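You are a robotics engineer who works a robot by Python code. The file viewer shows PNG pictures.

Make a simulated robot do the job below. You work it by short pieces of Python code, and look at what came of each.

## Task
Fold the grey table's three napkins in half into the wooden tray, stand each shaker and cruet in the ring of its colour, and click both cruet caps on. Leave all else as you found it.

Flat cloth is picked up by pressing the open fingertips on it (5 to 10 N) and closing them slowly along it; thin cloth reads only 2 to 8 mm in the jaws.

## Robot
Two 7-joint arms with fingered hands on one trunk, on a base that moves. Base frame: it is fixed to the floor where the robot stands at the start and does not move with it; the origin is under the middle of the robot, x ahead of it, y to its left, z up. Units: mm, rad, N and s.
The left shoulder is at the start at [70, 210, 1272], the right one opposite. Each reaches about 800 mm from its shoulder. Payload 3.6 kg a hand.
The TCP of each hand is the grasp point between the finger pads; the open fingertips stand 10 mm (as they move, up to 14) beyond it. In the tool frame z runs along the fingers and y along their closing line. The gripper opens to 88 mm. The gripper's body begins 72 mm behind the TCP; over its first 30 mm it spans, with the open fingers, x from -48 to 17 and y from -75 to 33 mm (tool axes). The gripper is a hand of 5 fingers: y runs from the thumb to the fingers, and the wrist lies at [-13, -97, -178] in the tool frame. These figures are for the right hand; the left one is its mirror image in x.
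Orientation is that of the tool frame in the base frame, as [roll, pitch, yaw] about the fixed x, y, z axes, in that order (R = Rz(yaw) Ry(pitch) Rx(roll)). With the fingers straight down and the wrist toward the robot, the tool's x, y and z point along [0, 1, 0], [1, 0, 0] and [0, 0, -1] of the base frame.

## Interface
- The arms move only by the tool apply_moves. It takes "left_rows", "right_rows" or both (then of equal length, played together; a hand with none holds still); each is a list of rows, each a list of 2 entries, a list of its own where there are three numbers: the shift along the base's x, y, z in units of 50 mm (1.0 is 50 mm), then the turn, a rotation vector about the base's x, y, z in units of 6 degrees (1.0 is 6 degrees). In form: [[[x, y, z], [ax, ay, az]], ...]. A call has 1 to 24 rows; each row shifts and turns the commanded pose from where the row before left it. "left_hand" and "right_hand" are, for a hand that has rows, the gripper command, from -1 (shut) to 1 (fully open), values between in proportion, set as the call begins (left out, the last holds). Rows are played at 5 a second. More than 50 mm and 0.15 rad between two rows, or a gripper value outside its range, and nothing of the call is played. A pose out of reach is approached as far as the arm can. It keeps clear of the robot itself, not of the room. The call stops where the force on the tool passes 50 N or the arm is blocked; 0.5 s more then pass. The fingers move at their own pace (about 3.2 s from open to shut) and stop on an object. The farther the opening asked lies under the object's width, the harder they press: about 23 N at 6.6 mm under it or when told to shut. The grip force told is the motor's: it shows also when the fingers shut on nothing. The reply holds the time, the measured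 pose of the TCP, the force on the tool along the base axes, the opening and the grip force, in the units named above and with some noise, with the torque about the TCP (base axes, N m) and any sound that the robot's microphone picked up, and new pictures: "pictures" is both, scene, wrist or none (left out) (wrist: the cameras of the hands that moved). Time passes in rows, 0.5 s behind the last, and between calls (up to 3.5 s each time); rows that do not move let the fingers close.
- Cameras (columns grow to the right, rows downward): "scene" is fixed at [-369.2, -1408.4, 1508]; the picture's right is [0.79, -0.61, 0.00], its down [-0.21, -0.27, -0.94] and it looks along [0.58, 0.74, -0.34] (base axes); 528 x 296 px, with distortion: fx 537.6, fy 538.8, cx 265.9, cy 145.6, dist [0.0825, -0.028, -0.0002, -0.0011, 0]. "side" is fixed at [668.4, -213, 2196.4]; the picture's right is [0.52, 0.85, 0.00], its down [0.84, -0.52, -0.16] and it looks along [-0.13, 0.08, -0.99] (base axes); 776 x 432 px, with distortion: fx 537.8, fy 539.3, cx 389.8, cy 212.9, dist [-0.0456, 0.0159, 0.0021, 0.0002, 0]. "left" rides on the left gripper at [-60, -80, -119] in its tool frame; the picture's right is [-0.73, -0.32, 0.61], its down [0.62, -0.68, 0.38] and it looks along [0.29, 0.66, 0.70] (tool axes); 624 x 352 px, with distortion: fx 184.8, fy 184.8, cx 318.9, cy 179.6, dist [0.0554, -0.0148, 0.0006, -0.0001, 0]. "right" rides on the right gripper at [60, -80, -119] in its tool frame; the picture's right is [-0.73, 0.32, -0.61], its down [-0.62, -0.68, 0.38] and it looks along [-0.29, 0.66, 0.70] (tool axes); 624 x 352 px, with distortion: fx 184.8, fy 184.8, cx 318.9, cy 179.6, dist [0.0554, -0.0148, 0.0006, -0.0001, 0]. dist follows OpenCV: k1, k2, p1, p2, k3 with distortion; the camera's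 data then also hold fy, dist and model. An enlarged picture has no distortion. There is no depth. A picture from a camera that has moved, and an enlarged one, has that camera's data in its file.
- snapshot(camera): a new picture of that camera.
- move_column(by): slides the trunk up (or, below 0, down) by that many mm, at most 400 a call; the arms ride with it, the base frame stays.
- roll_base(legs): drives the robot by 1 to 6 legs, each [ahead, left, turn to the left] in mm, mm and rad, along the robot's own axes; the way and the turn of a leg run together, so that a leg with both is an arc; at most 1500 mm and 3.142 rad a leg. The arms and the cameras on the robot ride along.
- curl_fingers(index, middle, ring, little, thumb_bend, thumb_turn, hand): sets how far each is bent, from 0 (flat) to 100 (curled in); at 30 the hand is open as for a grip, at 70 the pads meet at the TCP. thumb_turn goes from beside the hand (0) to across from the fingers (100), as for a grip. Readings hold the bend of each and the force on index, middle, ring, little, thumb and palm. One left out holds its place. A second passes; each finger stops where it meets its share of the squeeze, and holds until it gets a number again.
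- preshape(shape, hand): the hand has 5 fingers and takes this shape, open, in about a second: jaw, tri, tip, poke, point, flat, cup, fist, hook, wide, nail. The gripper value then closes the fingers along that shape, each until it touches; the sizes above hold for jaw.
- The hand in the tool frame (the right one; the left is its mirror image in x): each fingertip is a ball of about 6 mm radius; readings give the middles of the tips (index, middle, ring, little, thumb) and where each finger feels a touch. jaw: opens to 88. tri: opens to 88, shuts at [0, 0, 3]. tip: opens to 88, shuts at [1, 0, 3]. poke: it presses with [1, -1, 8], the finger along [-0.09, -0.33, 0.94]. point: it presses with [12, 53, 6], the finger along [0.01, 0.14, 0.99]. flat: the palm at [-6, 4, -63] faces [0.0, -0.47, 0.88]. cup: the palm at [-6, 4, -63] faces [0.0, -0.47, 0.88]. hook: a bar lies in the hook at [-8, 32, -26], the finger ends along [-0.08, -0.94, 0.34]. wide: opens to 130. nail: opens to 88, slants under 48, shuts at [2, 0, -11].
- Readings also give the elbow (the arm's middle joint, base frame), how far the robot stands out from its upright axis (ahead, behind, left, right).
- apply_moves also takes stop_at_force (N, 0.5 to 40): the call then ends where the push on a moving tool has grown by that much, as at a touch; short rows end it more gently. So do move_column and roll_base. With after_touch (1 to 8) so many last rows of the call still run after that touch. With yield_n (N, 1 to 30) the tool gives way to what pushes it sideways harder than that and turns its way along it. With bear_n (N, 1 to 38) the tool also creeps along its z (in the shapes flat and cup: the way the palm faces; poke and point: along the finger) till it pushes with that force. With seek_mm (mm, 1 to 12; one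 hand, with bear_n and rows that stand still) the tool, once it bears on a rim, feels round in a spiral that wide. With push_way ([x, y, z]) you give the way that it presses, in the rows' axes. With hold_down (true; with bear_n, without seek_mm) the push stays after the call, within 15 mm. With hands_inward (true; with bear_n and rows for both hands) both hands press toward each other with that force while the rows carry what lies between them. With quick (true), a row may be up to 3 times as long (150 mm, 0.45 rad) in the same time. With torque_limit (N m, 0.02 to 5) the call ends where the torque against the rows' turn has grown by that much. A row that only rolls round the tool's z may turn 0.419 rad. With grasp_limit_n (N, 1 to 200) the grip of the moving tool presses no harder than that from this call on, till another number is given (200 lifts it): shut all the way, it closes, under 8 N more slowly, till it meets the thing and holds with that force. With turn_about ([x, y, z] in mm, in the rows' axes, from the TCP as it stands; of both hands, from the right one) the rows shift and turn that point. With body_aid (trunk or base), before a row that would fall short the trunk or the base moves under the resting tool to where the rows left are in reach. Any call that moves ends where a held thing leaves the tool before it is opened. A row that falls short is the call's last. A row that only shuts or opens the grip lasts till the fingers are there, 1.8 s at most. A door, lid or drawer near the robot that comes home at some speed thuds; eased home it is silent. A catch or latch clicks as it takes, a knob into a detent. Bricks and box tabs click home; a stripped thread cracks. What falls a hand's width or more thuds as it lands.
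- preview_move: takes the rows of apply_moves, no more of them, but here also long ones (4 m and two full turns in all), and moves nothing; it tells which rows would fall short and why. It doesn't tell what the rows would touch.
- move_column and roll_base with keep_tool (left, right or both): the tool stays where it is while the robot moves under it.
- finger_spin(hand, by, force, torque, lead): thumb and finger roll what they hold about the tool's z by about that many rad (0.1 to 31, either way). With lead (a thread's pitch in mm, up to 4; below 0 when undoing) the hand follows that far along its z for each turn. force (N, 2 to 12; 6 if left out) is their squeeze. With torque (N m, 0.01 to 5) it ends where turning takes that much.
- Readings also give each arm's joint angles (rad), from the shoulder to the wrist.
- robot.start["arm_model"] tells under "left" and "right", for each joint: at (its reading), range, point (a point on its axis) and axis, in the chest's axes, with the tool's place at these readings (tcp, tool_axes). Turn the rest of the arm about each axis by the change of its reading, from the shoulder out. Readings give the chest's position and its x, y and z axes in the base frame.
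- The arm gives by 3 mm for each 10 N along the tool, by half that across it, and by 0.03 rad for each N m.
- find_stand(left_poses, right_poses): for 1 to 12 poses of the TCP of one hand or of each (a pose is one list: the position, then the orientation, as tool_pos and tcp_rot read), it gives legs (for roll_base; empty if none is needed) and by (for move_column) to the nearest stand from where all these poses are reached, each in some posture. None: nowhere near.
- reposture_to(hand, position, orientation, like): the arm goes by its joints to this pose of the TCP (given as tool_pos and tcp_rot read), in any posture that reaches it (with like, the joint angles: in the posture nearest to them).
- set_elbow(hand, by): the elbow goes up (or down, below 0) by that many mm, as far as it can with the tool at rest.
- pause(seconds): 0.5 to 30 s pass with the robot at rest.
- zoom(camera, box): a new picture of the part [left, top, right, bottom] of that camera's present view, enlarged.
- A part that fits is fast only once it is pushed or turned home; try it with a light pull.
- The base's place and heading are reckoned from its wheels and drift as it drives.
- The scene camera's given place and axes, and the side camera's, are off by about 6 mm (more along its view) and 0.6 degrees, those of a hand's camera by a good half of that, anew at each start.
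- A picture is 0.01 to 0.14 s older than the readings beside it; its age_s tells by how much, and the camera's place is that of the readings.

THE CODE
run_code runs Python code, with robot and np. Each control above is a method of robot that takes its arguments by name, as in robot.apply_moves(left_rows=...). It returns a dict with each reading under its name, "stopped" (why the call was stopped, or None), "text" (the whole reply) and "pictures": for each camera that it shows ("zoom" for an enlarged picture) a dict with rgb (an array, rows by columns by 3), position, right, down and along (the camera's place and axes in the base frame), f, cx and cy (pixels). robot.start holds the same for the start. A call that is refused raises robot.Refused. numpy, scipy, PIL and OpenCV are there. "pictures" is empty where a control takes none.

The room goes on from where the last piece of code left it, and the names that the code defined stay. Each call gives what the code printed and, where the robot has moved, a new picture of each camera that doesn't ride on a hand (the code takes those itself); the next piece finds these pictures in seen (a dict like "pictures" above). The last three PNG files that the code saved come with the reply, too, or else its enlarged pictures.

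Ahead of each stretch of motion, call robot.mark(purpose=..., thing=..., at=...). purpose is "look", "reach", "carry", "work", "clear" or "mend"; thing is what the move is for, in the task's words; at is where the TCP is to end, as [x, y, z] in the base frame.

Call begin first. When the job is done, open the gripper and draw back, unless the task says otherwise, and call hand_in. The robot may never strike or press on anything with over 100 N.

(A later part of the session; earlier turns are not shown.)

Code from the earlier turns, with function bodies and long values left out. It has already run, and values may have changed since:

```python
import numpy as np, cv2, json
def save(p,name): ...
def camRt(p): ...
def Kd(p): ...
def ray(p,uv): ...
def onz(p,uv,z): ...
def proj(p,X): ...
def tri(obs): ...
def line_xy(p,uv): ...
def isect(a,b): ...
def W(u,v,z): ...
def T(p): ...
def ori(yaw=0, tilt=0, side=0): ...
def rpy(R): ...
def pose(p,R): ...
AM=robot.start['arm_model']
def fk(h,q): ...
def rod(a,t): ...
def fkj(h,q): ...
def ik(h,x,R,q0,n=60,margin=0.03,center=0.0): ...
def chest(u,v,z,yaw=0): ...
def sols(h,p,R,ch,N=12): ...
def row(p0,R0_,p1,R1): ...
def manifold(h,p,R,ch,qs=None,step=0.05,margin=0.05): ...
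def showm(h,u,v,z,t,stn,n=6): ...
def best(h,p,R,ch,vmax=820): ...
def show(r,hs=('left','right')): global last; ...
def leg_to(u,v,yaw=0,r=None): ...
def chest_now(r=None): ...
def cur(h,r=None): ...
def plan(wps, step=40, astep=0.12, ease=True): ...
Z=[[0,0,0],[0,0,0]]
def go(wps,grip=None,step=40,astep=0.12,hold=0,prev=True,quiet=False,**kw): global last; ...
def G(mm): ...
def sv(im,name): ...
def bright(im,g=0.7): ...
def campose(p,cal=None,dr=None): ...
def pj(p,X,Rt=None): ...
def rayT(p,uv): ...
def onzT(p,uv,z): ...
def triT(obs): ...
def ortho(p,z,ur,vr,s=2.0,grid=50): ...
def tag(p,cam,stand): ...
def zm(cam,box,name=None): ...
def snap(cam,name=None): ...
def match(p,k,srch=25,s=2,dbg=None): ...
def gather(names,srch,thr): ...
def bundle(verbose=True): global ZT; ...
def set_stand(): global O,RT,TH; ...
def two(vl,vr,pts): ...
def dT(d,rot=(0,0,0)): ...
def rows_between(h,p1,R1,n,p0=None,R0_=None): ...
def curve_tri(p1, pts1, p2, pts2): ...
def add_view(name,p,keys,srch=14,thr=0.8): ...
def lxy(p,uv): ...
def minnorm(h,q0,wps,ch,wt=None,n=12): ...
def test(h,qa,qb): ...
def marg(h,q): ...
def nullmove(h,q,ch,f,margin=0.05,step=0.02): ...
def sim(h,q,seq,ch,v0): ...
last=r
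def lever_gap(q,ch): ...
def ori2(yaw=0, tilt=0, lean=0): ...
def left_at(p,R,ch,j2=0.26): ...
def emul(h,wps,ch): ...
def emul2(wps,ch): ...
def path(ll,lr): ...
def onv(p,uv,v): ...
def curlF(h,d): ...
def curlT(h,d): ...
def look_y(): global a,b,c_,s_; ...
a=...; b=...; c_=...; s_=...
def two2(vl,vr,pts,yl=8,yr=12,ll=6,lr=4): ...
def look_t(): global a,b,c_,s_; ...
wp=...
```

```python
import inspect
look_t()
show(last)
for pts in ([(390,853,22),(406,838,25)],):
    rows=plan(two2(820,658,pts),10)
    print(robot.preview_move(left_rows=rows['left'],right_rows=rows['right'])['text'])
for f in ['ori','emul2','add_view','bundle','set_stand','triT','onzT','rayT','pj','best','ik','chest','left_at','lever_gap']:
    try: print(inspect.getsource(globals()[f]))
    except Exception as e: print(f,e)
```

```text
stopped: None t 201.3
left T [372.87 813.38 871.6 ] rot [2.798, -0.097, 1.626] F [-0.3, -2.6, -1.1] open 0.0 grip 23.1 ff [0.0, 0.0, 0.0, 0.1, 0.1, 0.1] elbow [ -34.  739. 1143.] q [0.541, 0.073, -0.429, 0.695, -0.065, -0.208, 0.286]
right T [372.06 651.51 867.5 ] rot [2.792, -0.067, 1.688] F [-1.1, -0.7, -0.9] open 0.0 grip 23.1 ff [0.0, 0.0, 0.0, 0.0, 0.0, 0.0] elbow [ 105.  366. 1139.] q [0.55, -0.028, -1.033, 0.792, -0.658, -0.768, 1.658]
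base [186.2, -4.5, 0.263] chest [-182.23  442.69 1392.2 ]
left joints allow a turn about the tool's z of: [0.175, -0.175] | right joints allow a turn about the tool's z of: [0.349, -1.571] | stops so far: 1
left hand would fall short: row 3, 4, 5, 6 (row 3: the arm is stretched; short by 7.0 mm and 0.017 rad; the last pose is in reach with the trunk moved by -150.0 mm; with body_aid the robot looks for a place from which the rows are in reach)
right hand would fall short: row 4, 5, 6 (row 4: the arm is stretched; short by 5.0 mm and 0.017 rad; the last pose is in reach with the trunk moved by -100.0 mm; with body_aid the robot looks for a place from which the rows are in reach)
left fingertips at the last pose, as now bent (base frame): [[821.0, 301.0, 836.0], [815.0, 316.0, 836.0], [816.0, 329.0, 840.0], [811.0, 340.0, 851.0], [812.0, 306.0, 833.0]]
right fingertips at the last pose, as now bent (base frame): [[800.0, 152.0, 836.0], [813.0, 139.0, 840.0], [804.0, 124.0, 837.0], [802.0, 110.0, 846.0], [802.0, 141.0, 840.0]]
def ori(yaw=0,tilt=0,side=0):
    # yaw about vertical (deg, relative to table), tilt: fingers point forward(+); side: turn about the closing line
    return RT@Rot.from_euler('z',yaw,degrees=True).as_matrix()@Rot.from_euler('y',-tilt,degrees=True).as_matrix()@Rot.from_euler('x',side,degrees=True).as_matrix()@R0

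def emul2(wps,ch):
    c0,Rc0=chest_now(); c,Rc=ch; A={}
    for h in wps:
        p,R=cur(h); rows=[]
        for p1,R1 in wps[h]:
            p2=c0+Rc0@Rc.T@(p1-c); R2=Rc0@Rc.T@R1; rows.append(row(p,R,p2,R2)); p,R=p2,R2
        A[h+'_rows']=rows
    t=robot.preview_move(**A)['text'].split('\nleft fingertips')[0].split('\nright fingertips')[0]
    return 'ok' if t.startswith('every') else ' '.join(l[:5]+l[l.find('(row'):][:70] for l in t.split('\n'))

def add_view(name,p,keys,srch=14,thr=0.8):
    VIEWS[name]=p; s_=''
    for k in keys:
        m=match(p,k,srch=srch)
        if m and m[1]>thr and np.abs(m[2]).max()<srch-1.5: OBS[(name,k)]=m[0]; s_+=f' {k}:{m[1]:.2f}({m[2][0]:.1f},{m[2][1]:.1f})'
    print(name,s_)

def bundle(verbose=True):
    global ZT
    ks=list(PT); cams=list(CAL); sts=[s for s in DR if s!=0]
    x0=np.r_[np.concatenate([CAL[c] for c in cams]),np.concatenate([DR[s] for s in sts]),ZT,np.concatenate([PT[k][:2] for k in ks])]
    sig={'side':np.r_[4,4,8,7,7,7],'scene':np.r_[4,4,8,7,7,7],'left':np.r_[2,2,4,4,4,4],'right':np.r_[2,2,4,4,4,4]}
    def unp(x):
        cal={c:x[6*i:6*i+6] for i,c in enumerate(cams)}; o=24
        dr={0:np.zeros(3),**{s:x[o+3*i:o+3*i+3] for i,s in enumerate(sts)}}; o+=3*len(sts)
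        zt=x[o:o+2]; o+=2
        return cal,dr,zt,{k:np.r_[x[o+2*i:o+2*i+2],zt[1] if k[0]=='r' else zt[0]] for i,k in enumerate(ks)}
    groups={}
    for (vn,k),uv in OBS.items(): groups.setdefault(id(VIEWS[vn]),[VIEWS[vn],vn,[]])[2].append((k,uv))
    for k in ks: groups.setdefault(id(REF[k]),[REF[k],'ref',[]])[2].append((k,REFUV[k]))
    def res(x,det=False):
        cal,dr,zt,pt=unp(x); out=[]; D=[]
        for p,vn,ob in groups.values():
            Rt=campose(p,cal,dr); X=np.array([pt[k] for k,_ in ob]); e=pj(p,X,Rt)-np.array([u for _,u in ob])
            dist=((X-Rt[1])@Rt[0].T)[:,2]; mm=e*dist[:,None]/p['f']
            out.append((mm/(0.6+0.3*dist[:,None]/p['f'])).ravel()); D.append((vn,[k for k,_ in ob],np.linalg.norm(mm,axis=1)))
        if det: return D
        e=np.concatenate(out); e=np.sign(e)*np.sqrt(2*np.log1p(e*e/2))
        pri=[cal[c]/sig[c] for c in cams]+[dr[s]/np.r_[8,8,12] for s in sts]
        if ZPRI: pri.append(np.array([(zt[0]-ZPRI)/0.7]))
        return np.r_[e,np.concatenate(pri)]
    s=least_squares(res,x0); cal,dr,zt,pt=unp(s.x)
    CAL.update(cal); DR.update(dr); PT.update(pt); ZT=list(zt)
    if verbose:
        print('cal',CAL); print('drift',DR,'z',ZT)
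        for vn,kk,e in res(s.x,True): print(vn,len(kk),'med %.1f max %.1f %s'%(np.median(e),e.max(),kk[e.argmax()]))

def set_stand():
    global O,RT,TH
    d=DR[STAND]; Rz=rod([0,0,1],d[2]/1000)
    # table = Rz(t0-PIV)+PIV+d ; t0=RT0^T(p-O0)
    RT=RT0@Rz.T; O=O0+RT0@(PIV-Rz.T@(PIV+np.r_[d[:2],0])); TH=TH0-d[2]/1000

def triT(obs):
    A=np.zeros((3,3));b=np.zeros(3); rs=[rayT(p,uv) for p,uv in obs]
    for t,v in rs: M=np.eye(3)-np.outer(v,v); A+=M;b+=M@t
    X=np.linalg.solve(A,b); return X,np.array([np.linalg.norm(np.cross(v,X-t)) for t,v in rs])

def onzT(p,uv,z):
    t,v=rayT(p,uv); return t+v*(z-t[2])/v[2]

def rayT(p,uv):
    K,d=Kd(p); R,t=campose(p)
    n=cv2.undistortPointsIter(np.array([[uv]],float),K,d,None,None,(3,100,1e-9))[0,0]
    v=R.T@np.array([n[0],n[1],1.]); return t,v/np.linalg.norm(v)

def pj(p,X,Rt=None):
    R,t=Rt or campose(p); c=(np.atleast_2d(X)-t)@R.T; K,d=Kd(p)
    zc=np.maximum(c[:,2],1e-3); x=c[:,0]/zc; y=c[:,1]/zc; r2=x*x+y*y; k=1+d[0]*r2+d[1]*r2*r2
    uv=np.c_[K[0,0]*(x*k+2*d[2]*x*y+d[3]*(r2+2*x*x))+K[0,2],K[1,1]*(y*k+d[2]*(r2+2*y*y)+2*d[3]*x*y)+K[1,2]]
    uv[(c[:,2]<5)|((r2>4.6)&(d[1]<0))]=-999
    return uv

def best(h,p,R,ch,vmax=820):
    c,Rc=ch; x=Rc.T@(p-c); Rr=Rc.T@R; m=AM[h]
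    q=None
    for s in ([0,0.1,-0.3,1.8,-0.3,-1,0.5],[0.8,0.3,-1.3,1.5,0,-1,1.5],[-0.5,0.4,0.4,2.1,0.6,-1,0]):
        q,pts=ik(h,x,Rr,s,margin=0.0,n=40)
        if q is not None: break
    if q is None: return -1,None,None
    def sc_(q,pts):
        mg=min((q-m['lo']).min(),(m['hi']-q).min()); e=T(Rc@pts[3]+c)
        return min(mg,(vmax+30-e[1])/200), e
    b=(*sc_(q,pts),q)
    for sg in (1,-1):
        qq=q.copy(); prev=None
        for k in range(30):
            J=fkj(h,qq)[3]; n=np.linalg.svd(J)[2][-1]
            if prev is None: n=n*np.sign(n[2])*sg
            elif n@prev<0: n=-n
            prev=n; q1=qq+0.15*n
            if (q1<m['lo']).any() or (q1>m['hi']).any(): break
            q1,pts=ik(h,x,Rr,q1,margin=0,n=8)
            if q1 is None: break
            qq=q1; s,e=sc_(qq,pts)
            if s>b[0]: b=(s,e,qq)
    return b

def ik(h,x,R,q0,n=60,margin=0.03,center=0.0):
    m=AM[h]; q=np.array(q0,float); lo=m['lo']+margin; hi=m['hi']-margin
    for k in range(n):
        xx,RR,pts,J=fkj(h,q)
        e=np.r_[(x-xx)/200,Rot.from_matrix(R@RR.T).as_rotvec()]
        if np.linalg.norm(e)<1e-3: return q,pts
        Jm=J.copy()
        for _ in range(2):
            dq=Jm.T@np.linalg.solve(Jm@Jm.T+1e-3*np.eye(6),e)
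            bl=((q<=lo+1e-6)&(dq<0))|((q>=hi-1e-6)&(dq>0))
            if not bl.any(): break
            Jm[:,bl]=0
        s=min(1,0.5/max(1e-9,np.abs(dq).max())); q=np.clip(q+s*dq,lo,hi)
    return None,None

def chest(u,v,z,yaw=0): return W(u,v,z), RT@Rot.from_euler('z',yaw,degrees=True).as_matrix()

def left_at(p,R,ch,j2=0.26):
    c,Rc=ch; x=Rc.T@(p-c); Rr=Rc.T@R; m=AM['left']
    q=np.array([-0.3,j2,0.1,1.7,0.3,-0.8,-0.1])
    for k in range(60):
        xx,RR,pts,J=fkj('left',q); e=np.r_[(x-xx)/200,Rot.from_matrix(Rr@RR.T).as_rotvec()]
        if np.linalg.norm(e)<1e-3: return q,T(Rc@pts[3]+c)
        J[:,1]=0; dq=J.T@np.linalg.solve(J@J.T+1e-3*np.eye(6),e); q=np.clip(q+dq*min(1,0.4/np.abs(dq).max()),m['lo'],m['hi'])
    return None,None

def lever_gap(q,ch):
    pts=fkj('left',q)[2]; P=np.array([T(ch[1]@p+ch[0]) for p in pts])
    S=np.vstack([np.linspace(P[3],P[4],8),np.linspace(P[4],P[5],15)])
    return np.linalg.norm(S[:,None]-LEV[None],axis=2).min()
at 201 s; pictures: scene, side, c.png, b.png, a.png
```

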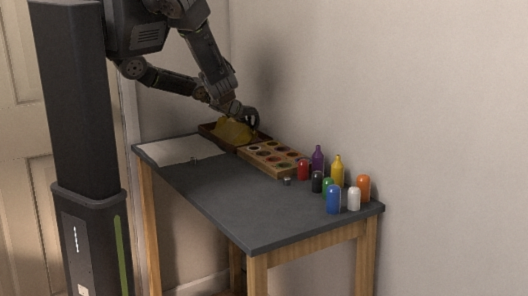

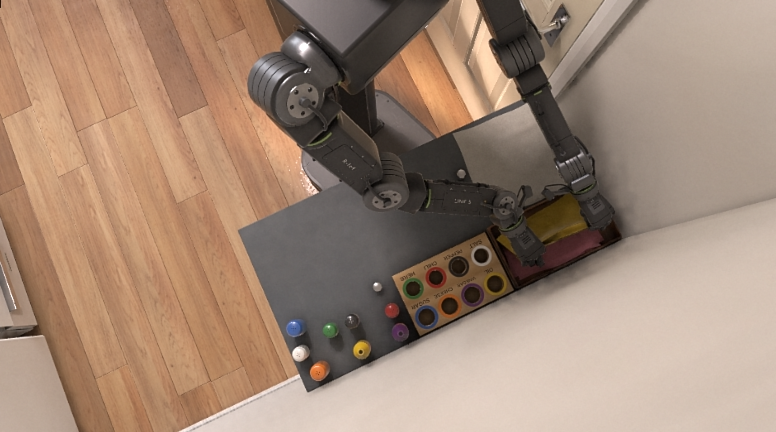

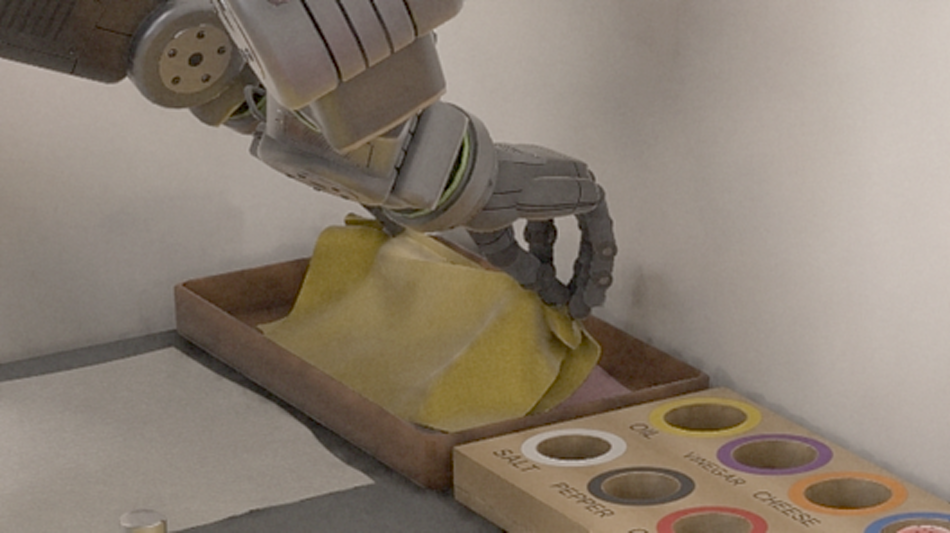

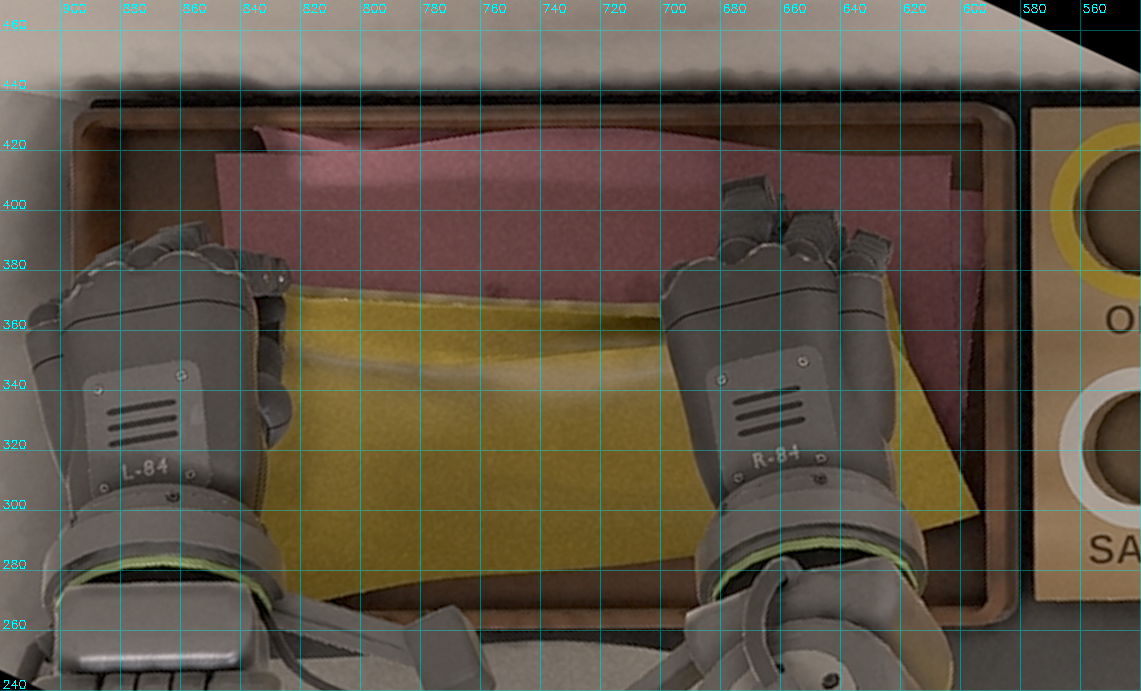

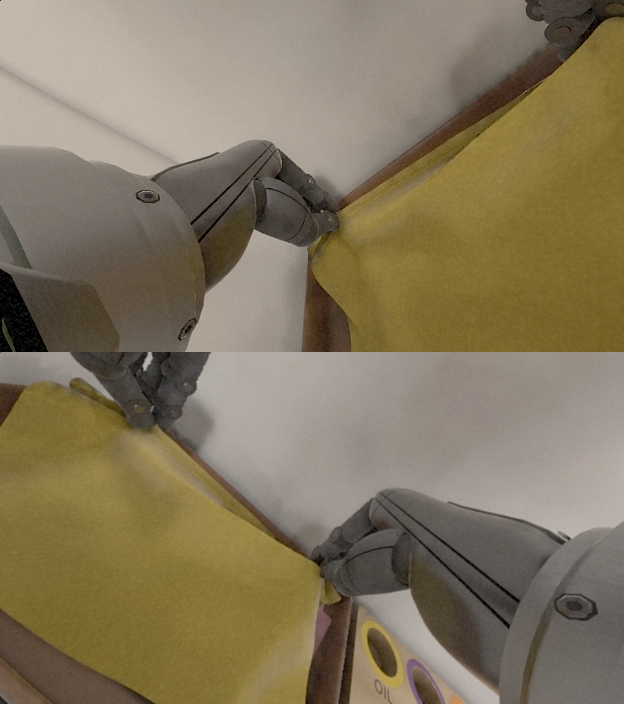

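```python
c0,Rc0=chest_now()
for dz in (-40,-60,-80,-100,-130,-150):
    ch=(c0+np.array([0,0,dz]),Rc0)
    w=two2(820,658,[(390,853,22),(406,838,25)])
    w={h:[cur(h)]+w[h] for h in w}
    print(dz,emul2(w,ch))
    for h in ('left','right'):
        q=np.array(last[h+'_joint angles'])
        for p,R in w[h]:
            q1,pts=ik(h,Rc0.T@(p-ch[0]),Rc0.T@R,q,margin=0)
            if q1 is None: print('  ',h,None); break
            q=q1; print('  ',h,q.round(2),T(Rc0@pts[3]+ch[0]).round(), round(lever_gap(q,ch)) if h=='left' else '')
print(AM['left']['lo'],AM['left']['hi'])
print(last['text'])
```

```text
-40 left (row 3: the arm is stretched; short by 5.0 mm and 0.017 rad; the last 
   left [ 0.49  0.14 -0.48  0.95  0.   -0.39  0.29] [ -53.  755. 1095.] 129
   left [ 0.59  0.07 -0.43  0.67 -0.08 -0.19  0.3 ] [ -22.  743. 1111.] 157
   left None
   right [ 0.53  0.05 -1.    1.03 -0.54 -0.88  1.49] [ 111.  345. 1095.] 
   right [ 0.58 -0.02 -1.01  0.82 -0.65 -0.78  1.61] [ 114.  369. 1105.] 
   right [ 0.64 -0.11 -1.04  0.55 -0.83 -0.67  1.86] [ 116.  398. 1119.] 
-60 ok
   left [ 0.48  0.18 -0.49  1.06  0.02 -0.47  0.29] [ -60.  762. 1074.] 112
   left [ 0.55  0.11 -0.46  0.82 -0.03 -0.29  0.31] [ -35.  751. 1085.] 134
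   left [ 0.65  0.01 -0.34  0.52 -0.19 -0.07  0.32] [  -2.  734. 1104.] 171
   right [ 0.52  0.07 -0.98  1.13 -0.51 -0.93  1.41] [ 112.  337. 1074.] 
   right [ 0.56  0.01 -0.98  0.95 -0.59 -0.83  1.52] [ 116.  358. 1082.] 
   right [ 0.61 -0.04 -1.    0.75 -0.74 -0.74  1.69] [ 118.  376. 1090.] 
-80 ok
   left [ 0.48  0.2  -0.49  1.14  0.05 -0.54  0.28] [ -64.  768. 1054.] 99
   left [ 0.53  0.14 -0.48  0.94 -0.   -0.38  0.3 ] [ -44.  758. 1062.] 116
   left [ 0.6   0.06 -0.41  0.72 -0.11 -0.2   0.32] [ -20.  743. 1073.] 143
   right [ 0.52  0.09 -0.96  1.22 -0.47 -0.99  1.36] [ 115.  331. 1054.] 
   right [ 0.56  0.04 -0.97  1.05 -0.54 -0.89  1.44] [ 118.  349. 1060.] 
   right [ 0.59  0.   -0.98  0.89 -0.67 -0.79  1.58] [ 120.  363. 1066.] 
-100 ok
   left [ 0.48  0.22 -0.49  1.22  0.07 -0.61  0.28] [ -67.  773. 1035.] 88
   left [ 0.52  0.17 -0.48  1.04  0.02 -0.46  0.29] [ -50.  764. 1041.] 103
   left [ 0.57  0.1  -0.45  0.85 -0.06 -0.29  0.32] [ -31.  751. 1048.] 124
   right [ 0.53  0.11 -0.95  1.29 -0.43 -1.04  1.31] [ 119.  327. 1035.] 
   right [ 0.56  0.07 -0.96  1.14 -0.5  -0.95  1.38] [ 122.  342. 1041.] 
   right [ 0.58  0.04 -0.97  1.   -0.61 -0.85  1.5 ] [ 123.  352. 1045.] 
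-130 ok
   left [ 0.48  0.24 -0.49  1.32  0.09 -0.71  0.27] [ -69.  781. 1007.] 81
   left [ 0.52  0.2  -0.49  1.17  0.06 -0.56  0.28] [ -55.  773. 1011.] 92
   left [ 0.55  0.15 -0.47  1.01 -0.01 -0.41  0.31] [ -40.  761. 1015.] 108
   right [ 0.54  0.13 -0.94  1.39 -0.38 -1.12  1.25] [ 125.  322. 1008.] 
   right [ 0.57  0.1  -0.95  1.26 -0.44 -1.02  1.31] [ 127.  334. 1012.] 
   right [ 0.58  0.08 -0.96  1.14 -0.53 -0.93  1.4 ] [ 128.  341. 1015.] 
-150 ok
   left [ 0.49  0.26 -0.49  1.38  0.11 -0.77  0.27] [-68. 785. 990.] 82
   left [ 0.52  0.22 -0.49  1.24  0.08 -0.63  0.28] [-56. 778. 992.] 91
   left [ 0.55  0.17 -0.47  1.1   0.02 -0.49  0.3 ] [-44. 767. 995.] 105
   right [ 0.56  0.14 -0.93  1.45 -0.35 -1.17  1.21] [129. 321. 991.] 
   right [ 0.58  0.11 -0.94  1.33 -0.4  -1.08  1.26] [131. 331. 994.] 
   right [ 0.59  0.1  -0.95  1.22 -0.49 -0.98  1.35] [132. 336. 996.] 
[-1.15 -0.4  -2.57  0.03 -2.86 -1.41 -3.  ] [2.97 2.57 2.57 2.51 2.86 1.41 3.  ]
clock: 201.3
left_tool_pos: [784.9, 304.2, 871.6]
left_tcp_rot: [2.798, -0.097, 1.626]
left_wrist_force: [-0.3, -2.6, -1.1]
left_wrist_torque: [0.11, -0.12, 0.15]
left_opening: 0.0
left_grip_force: 23.1
left_shape: jaw
left_bend: [70.0, 73.0, 72.0, 72.0, 67.0, 100.0]
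left_finger forces: [0.0, 0.0, 0.0, 0.1, 0.1, 0.1]
left_fingertips: [[-5.8, 1.3, 2.5], [8.9, -4.0, 2.0], [23.7, -1.8, -0.6], [34.7, 0.3, -10.2], [-1.0, -8.2, 2.1]]
left_joint angles: [0.541, 0.073, -0.429, 0.695, -0.065, -0.208, 0.286]
left_elbow: [372.0, 277.0, 1143.0]
right_tool_pos: [765.4, 143.5, 867.5]
right_tcp_rot: [2.792, -0.067, 1.688]
right_wrist_force: [-1.1, -0.7, -0.9]
right_wrist_torque: [0.14, -0.2, 0.13]
right_opening: 0.0
right_grip_force: 23.1
right_shape: jaw
right_bend: [71.0, 65.0, 71.0, 71.0, 72.0, 100.0]
right_finger forces: [0.0, 0.0, 0.0, 0.0, 0.0, 0.0]
right_fingertips: [[5.2, 0.3, 3.1], [-8.7, 11.7, 2.9], [-23.0, 1.1, 0.9], [-36.1, 2.5, -10.3], [-5.3, 3.0, -1.3]]
right_joint angles: [0.55, -0.028, -1.033, 0.792, -0.658, -0.768, 1.658]
right_elbow: [467.0, -109.0, 1139.0]
left joints allow a turn about the tool's z of: [0.175, -0.175]
right joints allow a turn about the tool's z of: [0.349, -1.571]
trunk travel left (down, up): [-928.0, 12.0]
robot x, y, heading: [186.2, -4.5, 0.263]
stands out: [680.0, 270.0, 290.0, 270.0]
chest position: [190.7, 0.1, 1392.2]
chest axes: [[0.9658, 0.2593, -0.0027], [-0.2593, 0.9658, -0.0004], [0.0025, 0.0011, 1.0]]
stops so far: 1
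at 201 s; pictures: scene, side
```

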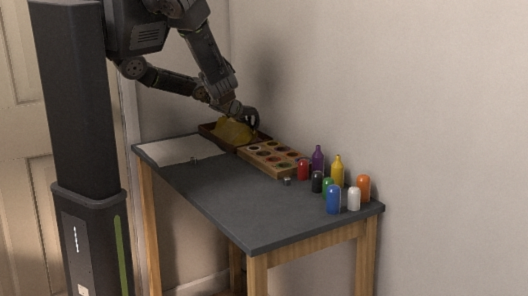

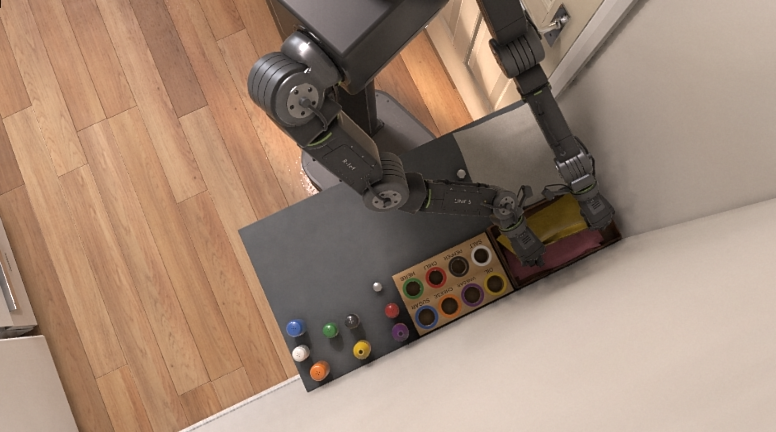

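```python
robot.mark(purpose='carry',thing='yellow napkin',at=list(map(float,W(404,820,840))))
r=robot.move_column(by=-70,keep_tool='both'); show(r)
if not r['stopped']:
    r=go(two2(820,658,[(389,854,22),(402,841,25)]),step=10,stop_at_force=6)
look_t()
```

```text
stopped: None t 202.9
left T [372.51 813.04 871.7 ] rot [2.798, -0.099, 1.627] F [-0.1, -2.1, -1.4] open 0.0 grip 22.6 ff [0.0, 0.0, 0.0, 0.1, 0.1, 0.0] elbow [ -65.  763. 1063.] q [0.469, 0.19, -0.485, 1.117, 0.031, -0.515, 0.286]
right T [372.31 651.94 867.8 ] rot [2.795, -0.067, 1.688] F [-1.0, -1.3, -0.7] open 0.0 grip 22.7 ff [0.0, 0.0, 0.0, 0.0, 0.0, 0.1] elbow [ 116.  331. 1066.] q [0.532, 0.089, -0.995, 1.182, -0.471, -0.977, 1.398]
base [186.2, -4.5, 0.263] chest [-182.23  442.69 1322.5 ]
stops so far: 1
stopped: None t 206.0
left T [402.26 820.32 841.1 ] rot [2.701, -0.093, 1.641] F [-0.4, -3.1, -1.2] open 0.0 grip 22.7 ff [0.1, 0.1, 0.1, 0.1, 0.0, 0.1] elbow [ -24.  740. 1080.] q [0.578, 0.063, -0.396, 0.719, -0.112, -0.176, 0.312]
right T [401.74 657.68 840.6 ] rot [2.706, -0.062, 1.695] F [-3.0, -0.1, -1.7] open 0.0 grip 10.2 ff [0.1, 1.6, 0.1, 0.0, 0.1, 0.0] elbow [ 119.  361. 1076.] q [0.588, 0.002, -1.014, 0.874, -0.675, -0.803, 1.618]
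base [186.2, -4.5, 0.263] chest [-182.44  442.77 1322.4 ]
left joints allow a turn about the tool's z of: [0.175, -0.175] | right joints allow a turn about the tool's z of: [0.524, -1.92] | stops so far: 1
at 206 s; pictures: scene, side, c.png, b.png, a.png
```

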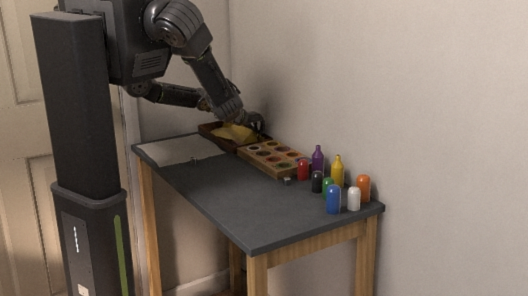

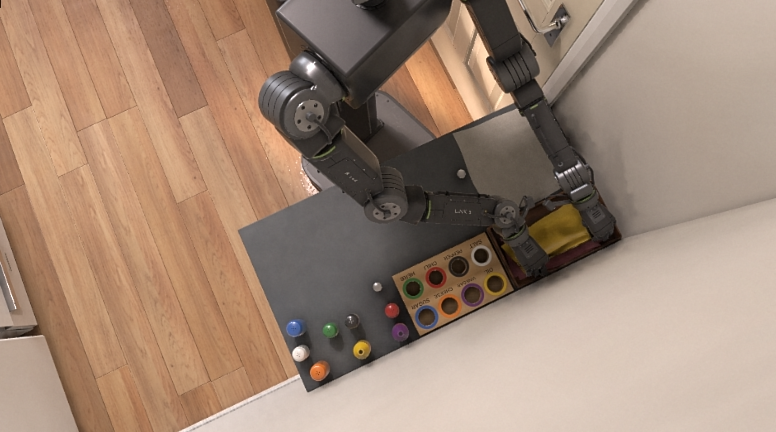

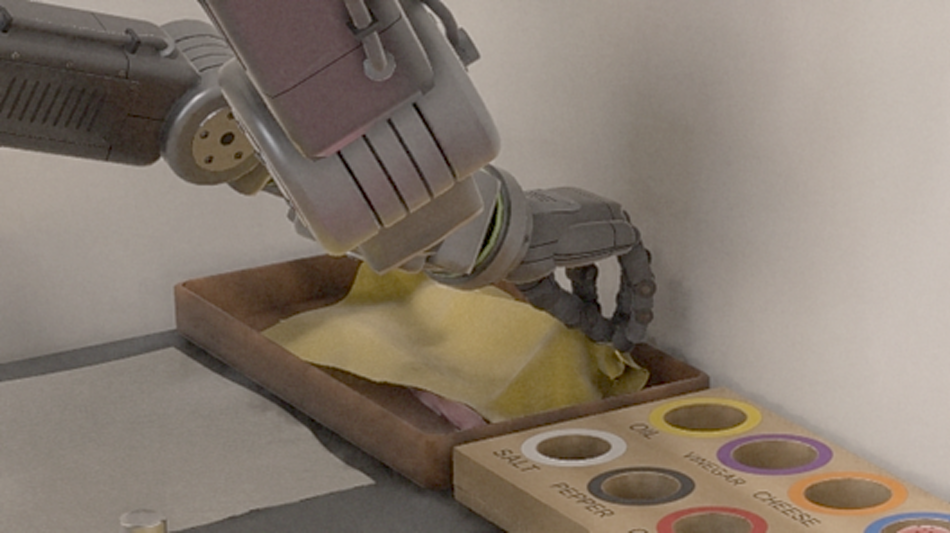

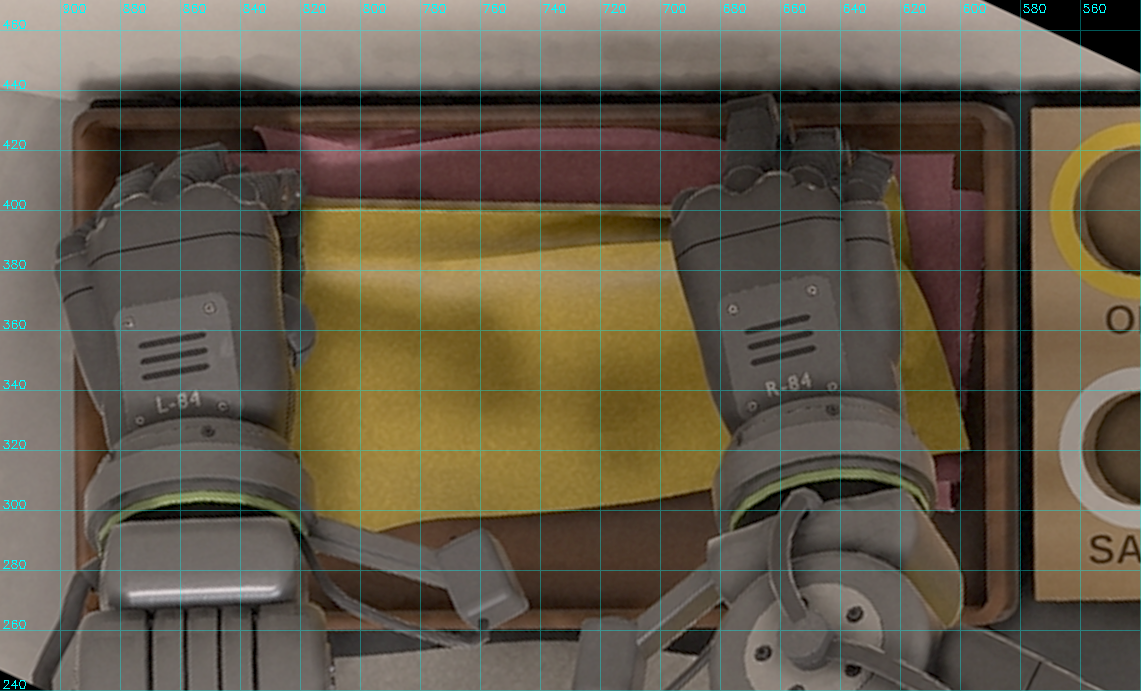

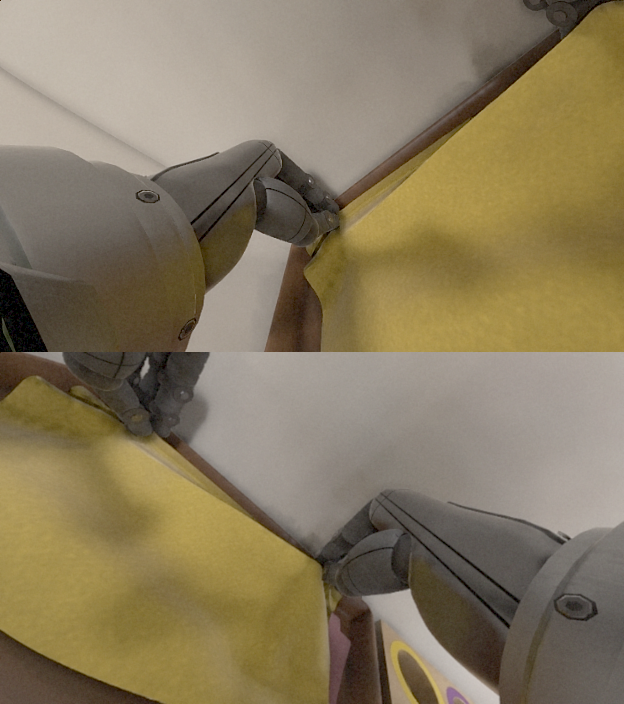

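```python
robot.mark(purpose='carry',thing='yellow napkin',at=list(map(float,W(396,820,832))))
r=go(two2(820,658,[(396,832,25)]),step=6,stop_at_force=6)
robot.mark(purpose='clear',thing='yellow napkin',at=list(map(float,W(380,820,880))))
r=robot.apply_moves(left_rows=[Z,Z,Z],right_rows=[Z,Z,Z],left_hand=G(18),right_hand=G(18)); show(r)
r=go(two2(818,658,[(394,850,25),(378,880,20)]),step=12)
look_t()
```

```text
stopped: None t 207.4
left T [395.93 819.39 831.2 ] rot [2.702, -0.092, 1.64] F [-0.1, -4.1, -1.0] open 0.0 grip 22.9 ff [0.0, 0.1, 0.0, 0.0, 0.0, 0.0] elbow [ -27.  738. 1077.] q [0.562, 0.058, -0.377, 0.703, -0.131, -0.148, 0.311]
right T [396.33 658.35 832.2 ] rot [2.706, -0.062, 1.694] F [-0.7, 0.2, -1.1] open 0.0 grip 23.1 ff [0.0, 0.1, 0.0, 0.1, 0.0, 0.1] elbow [ 114.  364. 1075.] q [0.579, -0.012, -1.019, 0.845, -0.705, -0.796, 1.653]
base [186.3, -4.5, 0.263] chest [-182.12  442.6  1322.5 ]
left joints allow a turn about the tool's z of: [0.0, 0.0] | right joints allow a turn about the tool's z of: [0.349, -1.92] | stops so far: 1
stopped: None t 209.1
left T [395.98 819.79 831.3 ] rot [2.701, -0.093, 1.641] F [0.3, -2.1, -1.2] open 19.1 grip 0.1 ff [0.0, 0.0, 0.0, 0.0, 0.0, 0.0] elbow [ -27.  738. 1078.] q [0.564, 0.058, -0.377, 0.702, -0.131, -0.148, 0.311]
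right T [396.38 657.96 832.2 ] rot [2.706, -0.062, 1.694] F [-1.0, -1.9, -0.6] open 19.4 grip 0.1 ff [0.0, 0.1, 0.0, 0.0, 0.0, 0.1] elbow [ 114.  363. 1074.] q [0.579, -0.01, -1.019, 0.846, -0.705, -0.796, 1.653]
base [186.2, -4.5, 0.263] chest [-182.22  442.59 1322.5 ]
left joints allow a turn about the tool's z of: [0.175, -0.175] | right joints allow a turn about the tool's z of: [0.349, -1.92] | stops so far: 1
stopped: None t 211.1
left T [377.77 817.98 880.7 ] rot [2.792, -0.102, 1.634] F [0.2, -2.2, -1.9] open 19.1 grip 0.0 ff [0.0, 0.0, 0.0, 0.0, 0.0, 0.0] elbow [ -61.  765. 1066.] q [0.487, 0.19, -0.478, 1.119, 0.038, -0.527, 0.278]
right T [377.65 657.99 880.7 ] rot [2.785, -0.067, 1.688] F [-0.8, -1.5, -1.3] open 19.4 grip 0.1 ff [0.1, 0.0, 0.0, 0.1, 0.0, 0.2] elbow [ 116.  336. 1067.] q [0.539, 0.072, -0.963, 1.189, -0.473, -0.984, 1.361]
base [186.2, -4.5, 0.263] chest [-182.32  442.58 1322.5 ]
left joints allow a turn about the tool's z of: [0.349, -0.698] | right joints allow a turn about the tool's z of: [0.698, -1.222] | stops so far: 1
at 211 s; pictures: scene, side, c.png, b.png, a.png
```

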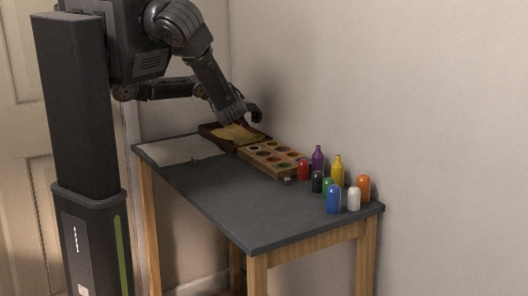

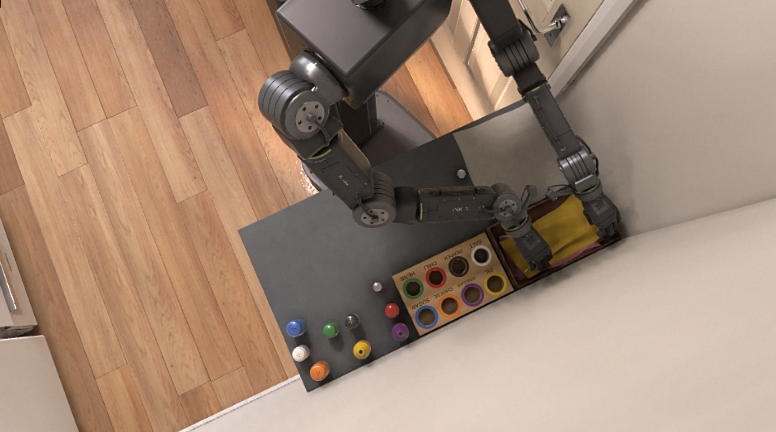

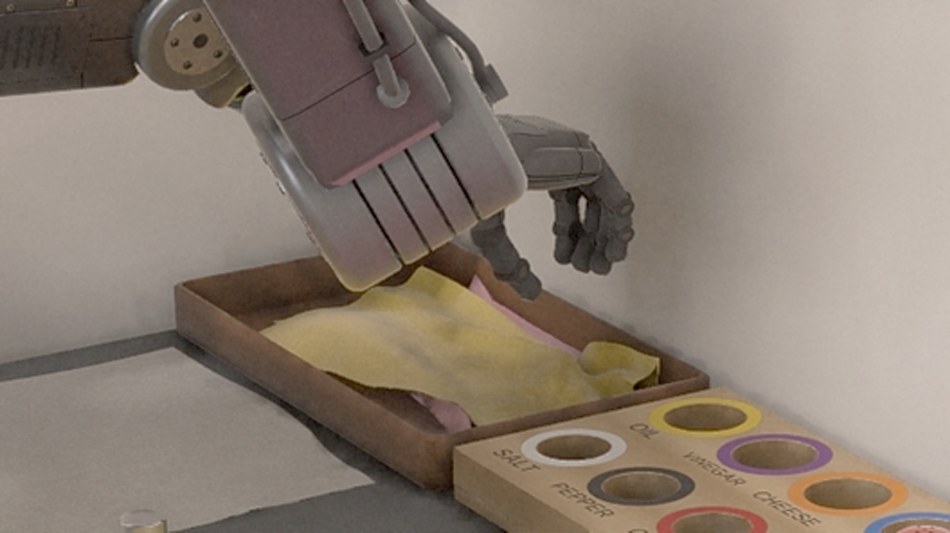

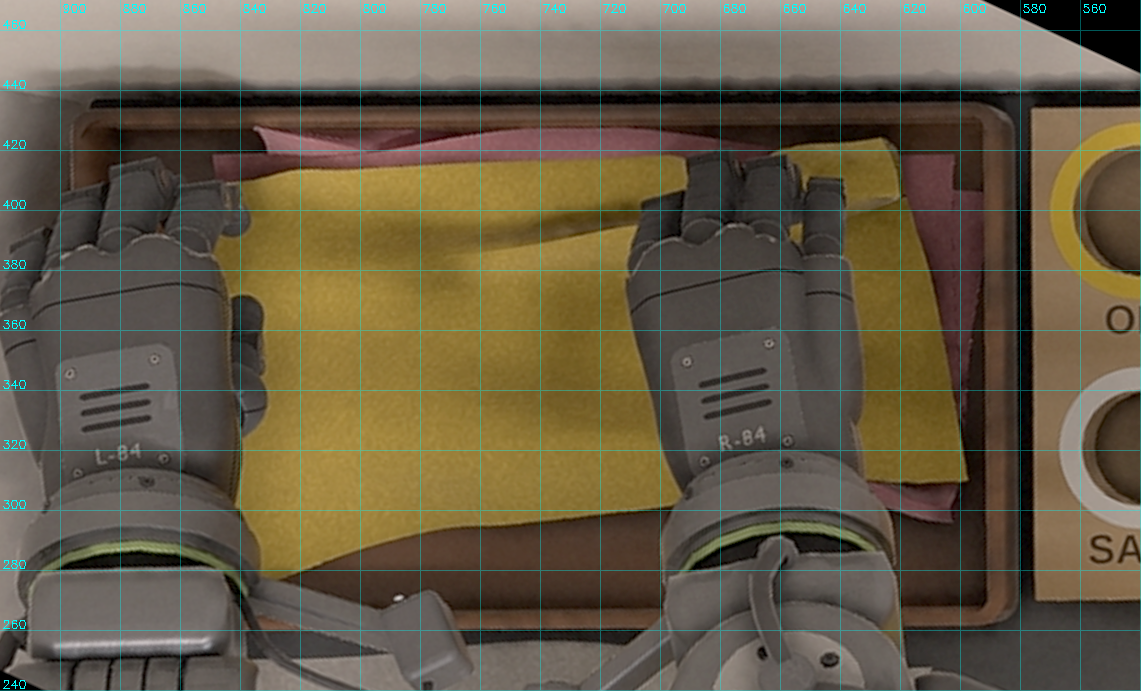

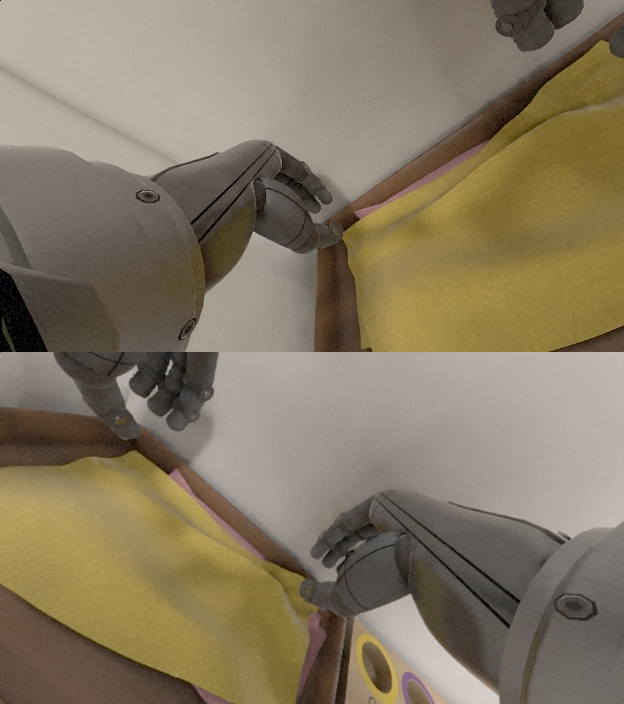

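```python
z1_=zm('scene',[215,120,275,154]); sv(cv2.resize(bright(z1_['rgb'],.5),None,fx=2,fy=2,interpolation=cv2.INTER_CUBIC),'c.png')
z2_=zm('right',[0,60,360,352]); sv(cv2.resize(bright(z2_['rgb'],.5),None,fx=2,fy=2,interpolation=cv2.INTER_CUBIC),'a.png')
z3_=zm('left',[310,20,624,352]); sv(cv2.resize(bright(z3_['rgb'],.5),None,fx=2,fy=2,interpolation=cv2.INTER_CUBIC),'b.png')
```

```text
at 211 s; pictures: c.png, a.png, b.png
```

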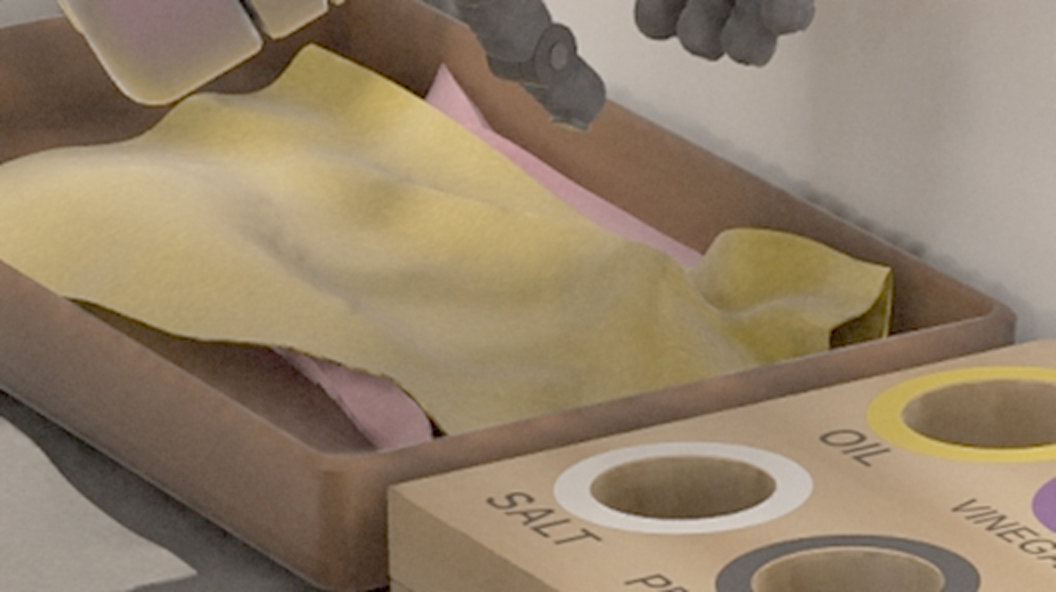

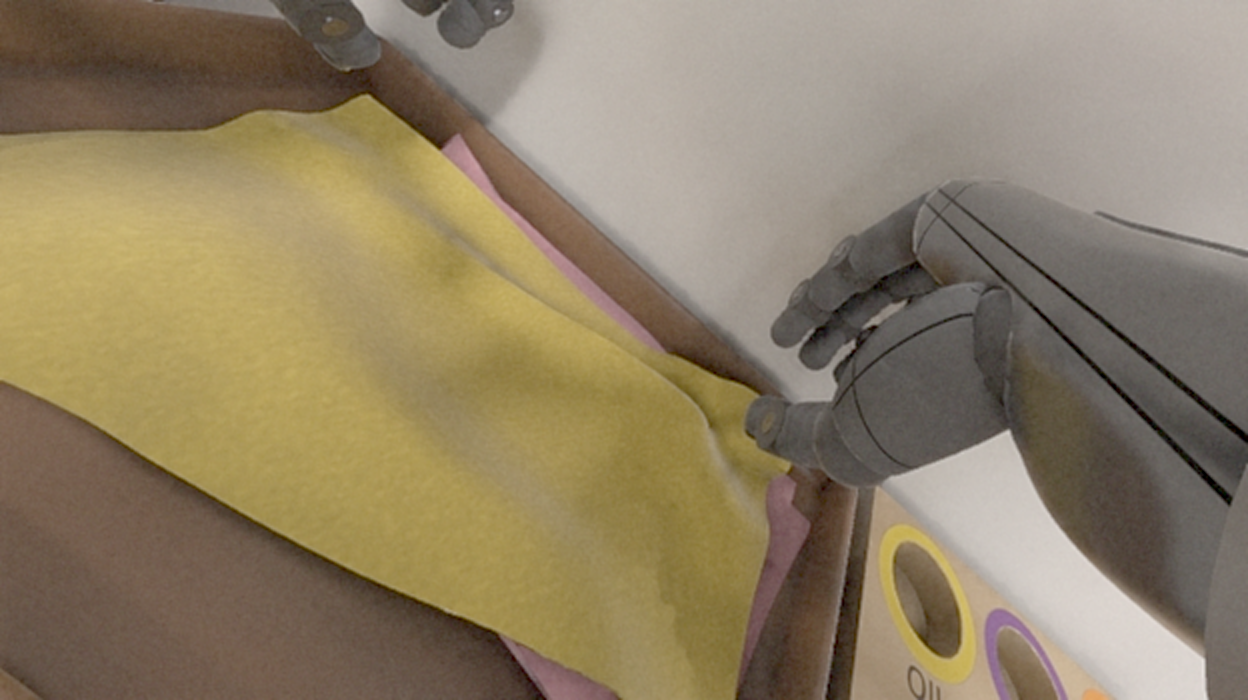

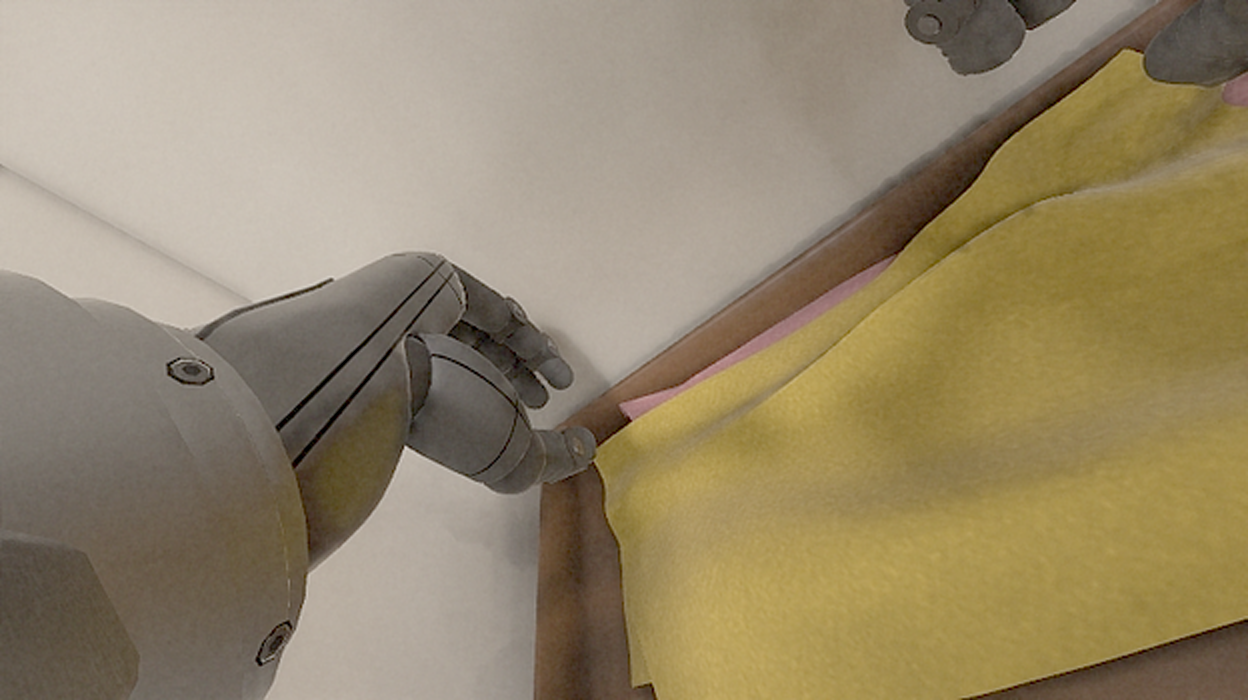

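```python
for z in (810,815,820): print('bottom-left corner',z,onzT(z3_,(316,343),z))
# right end loop top-far corner: z1_ (891/2,267/2), z3_ (1127/2,48/2)
print('loop corner',triT([(z1_,(445.5,133.5)),(z3_,(563.5,24))]))
print('left fold end',triT([(z1_,(156,22)),(z3_,(298,222)),(z2_,(184,47))]))
print('pink corner',triT([(z1_,(222,32)),(z3_,(310,203)),(z2_,(229,67))]))
a=snap('left'); b=snap('right')
sv(np.hstack([ortho(a,815,(240,450),(700,900),3,grid=20),ortho(b,815,(240,450),(560,900),3,grid=20)[:,-600:]]),'a.png')
sv(ortho(b,815,(240,450),(560,900),3,grid=20),'b.png')
```

```text
bottom-left corner 810 [308.39 853.22 810.  ]
bottom-left corner 815 [307.2  849.12 815.  ]
bottom-left corner 820 [306.02 845.03 820.  ]
loop corner (array([422.61, 620.98, 832.07]), array([0.35, 0.35]))
left fold end (array([402.03, 846.73, 827.15]), array([1.21, 2.42, 2.36]))
pink corner (array([427.98, 831.89, 819.75]), array([0.82, 1.07, 0.36]))
at 211 s; pictures: a.png, b.png
```

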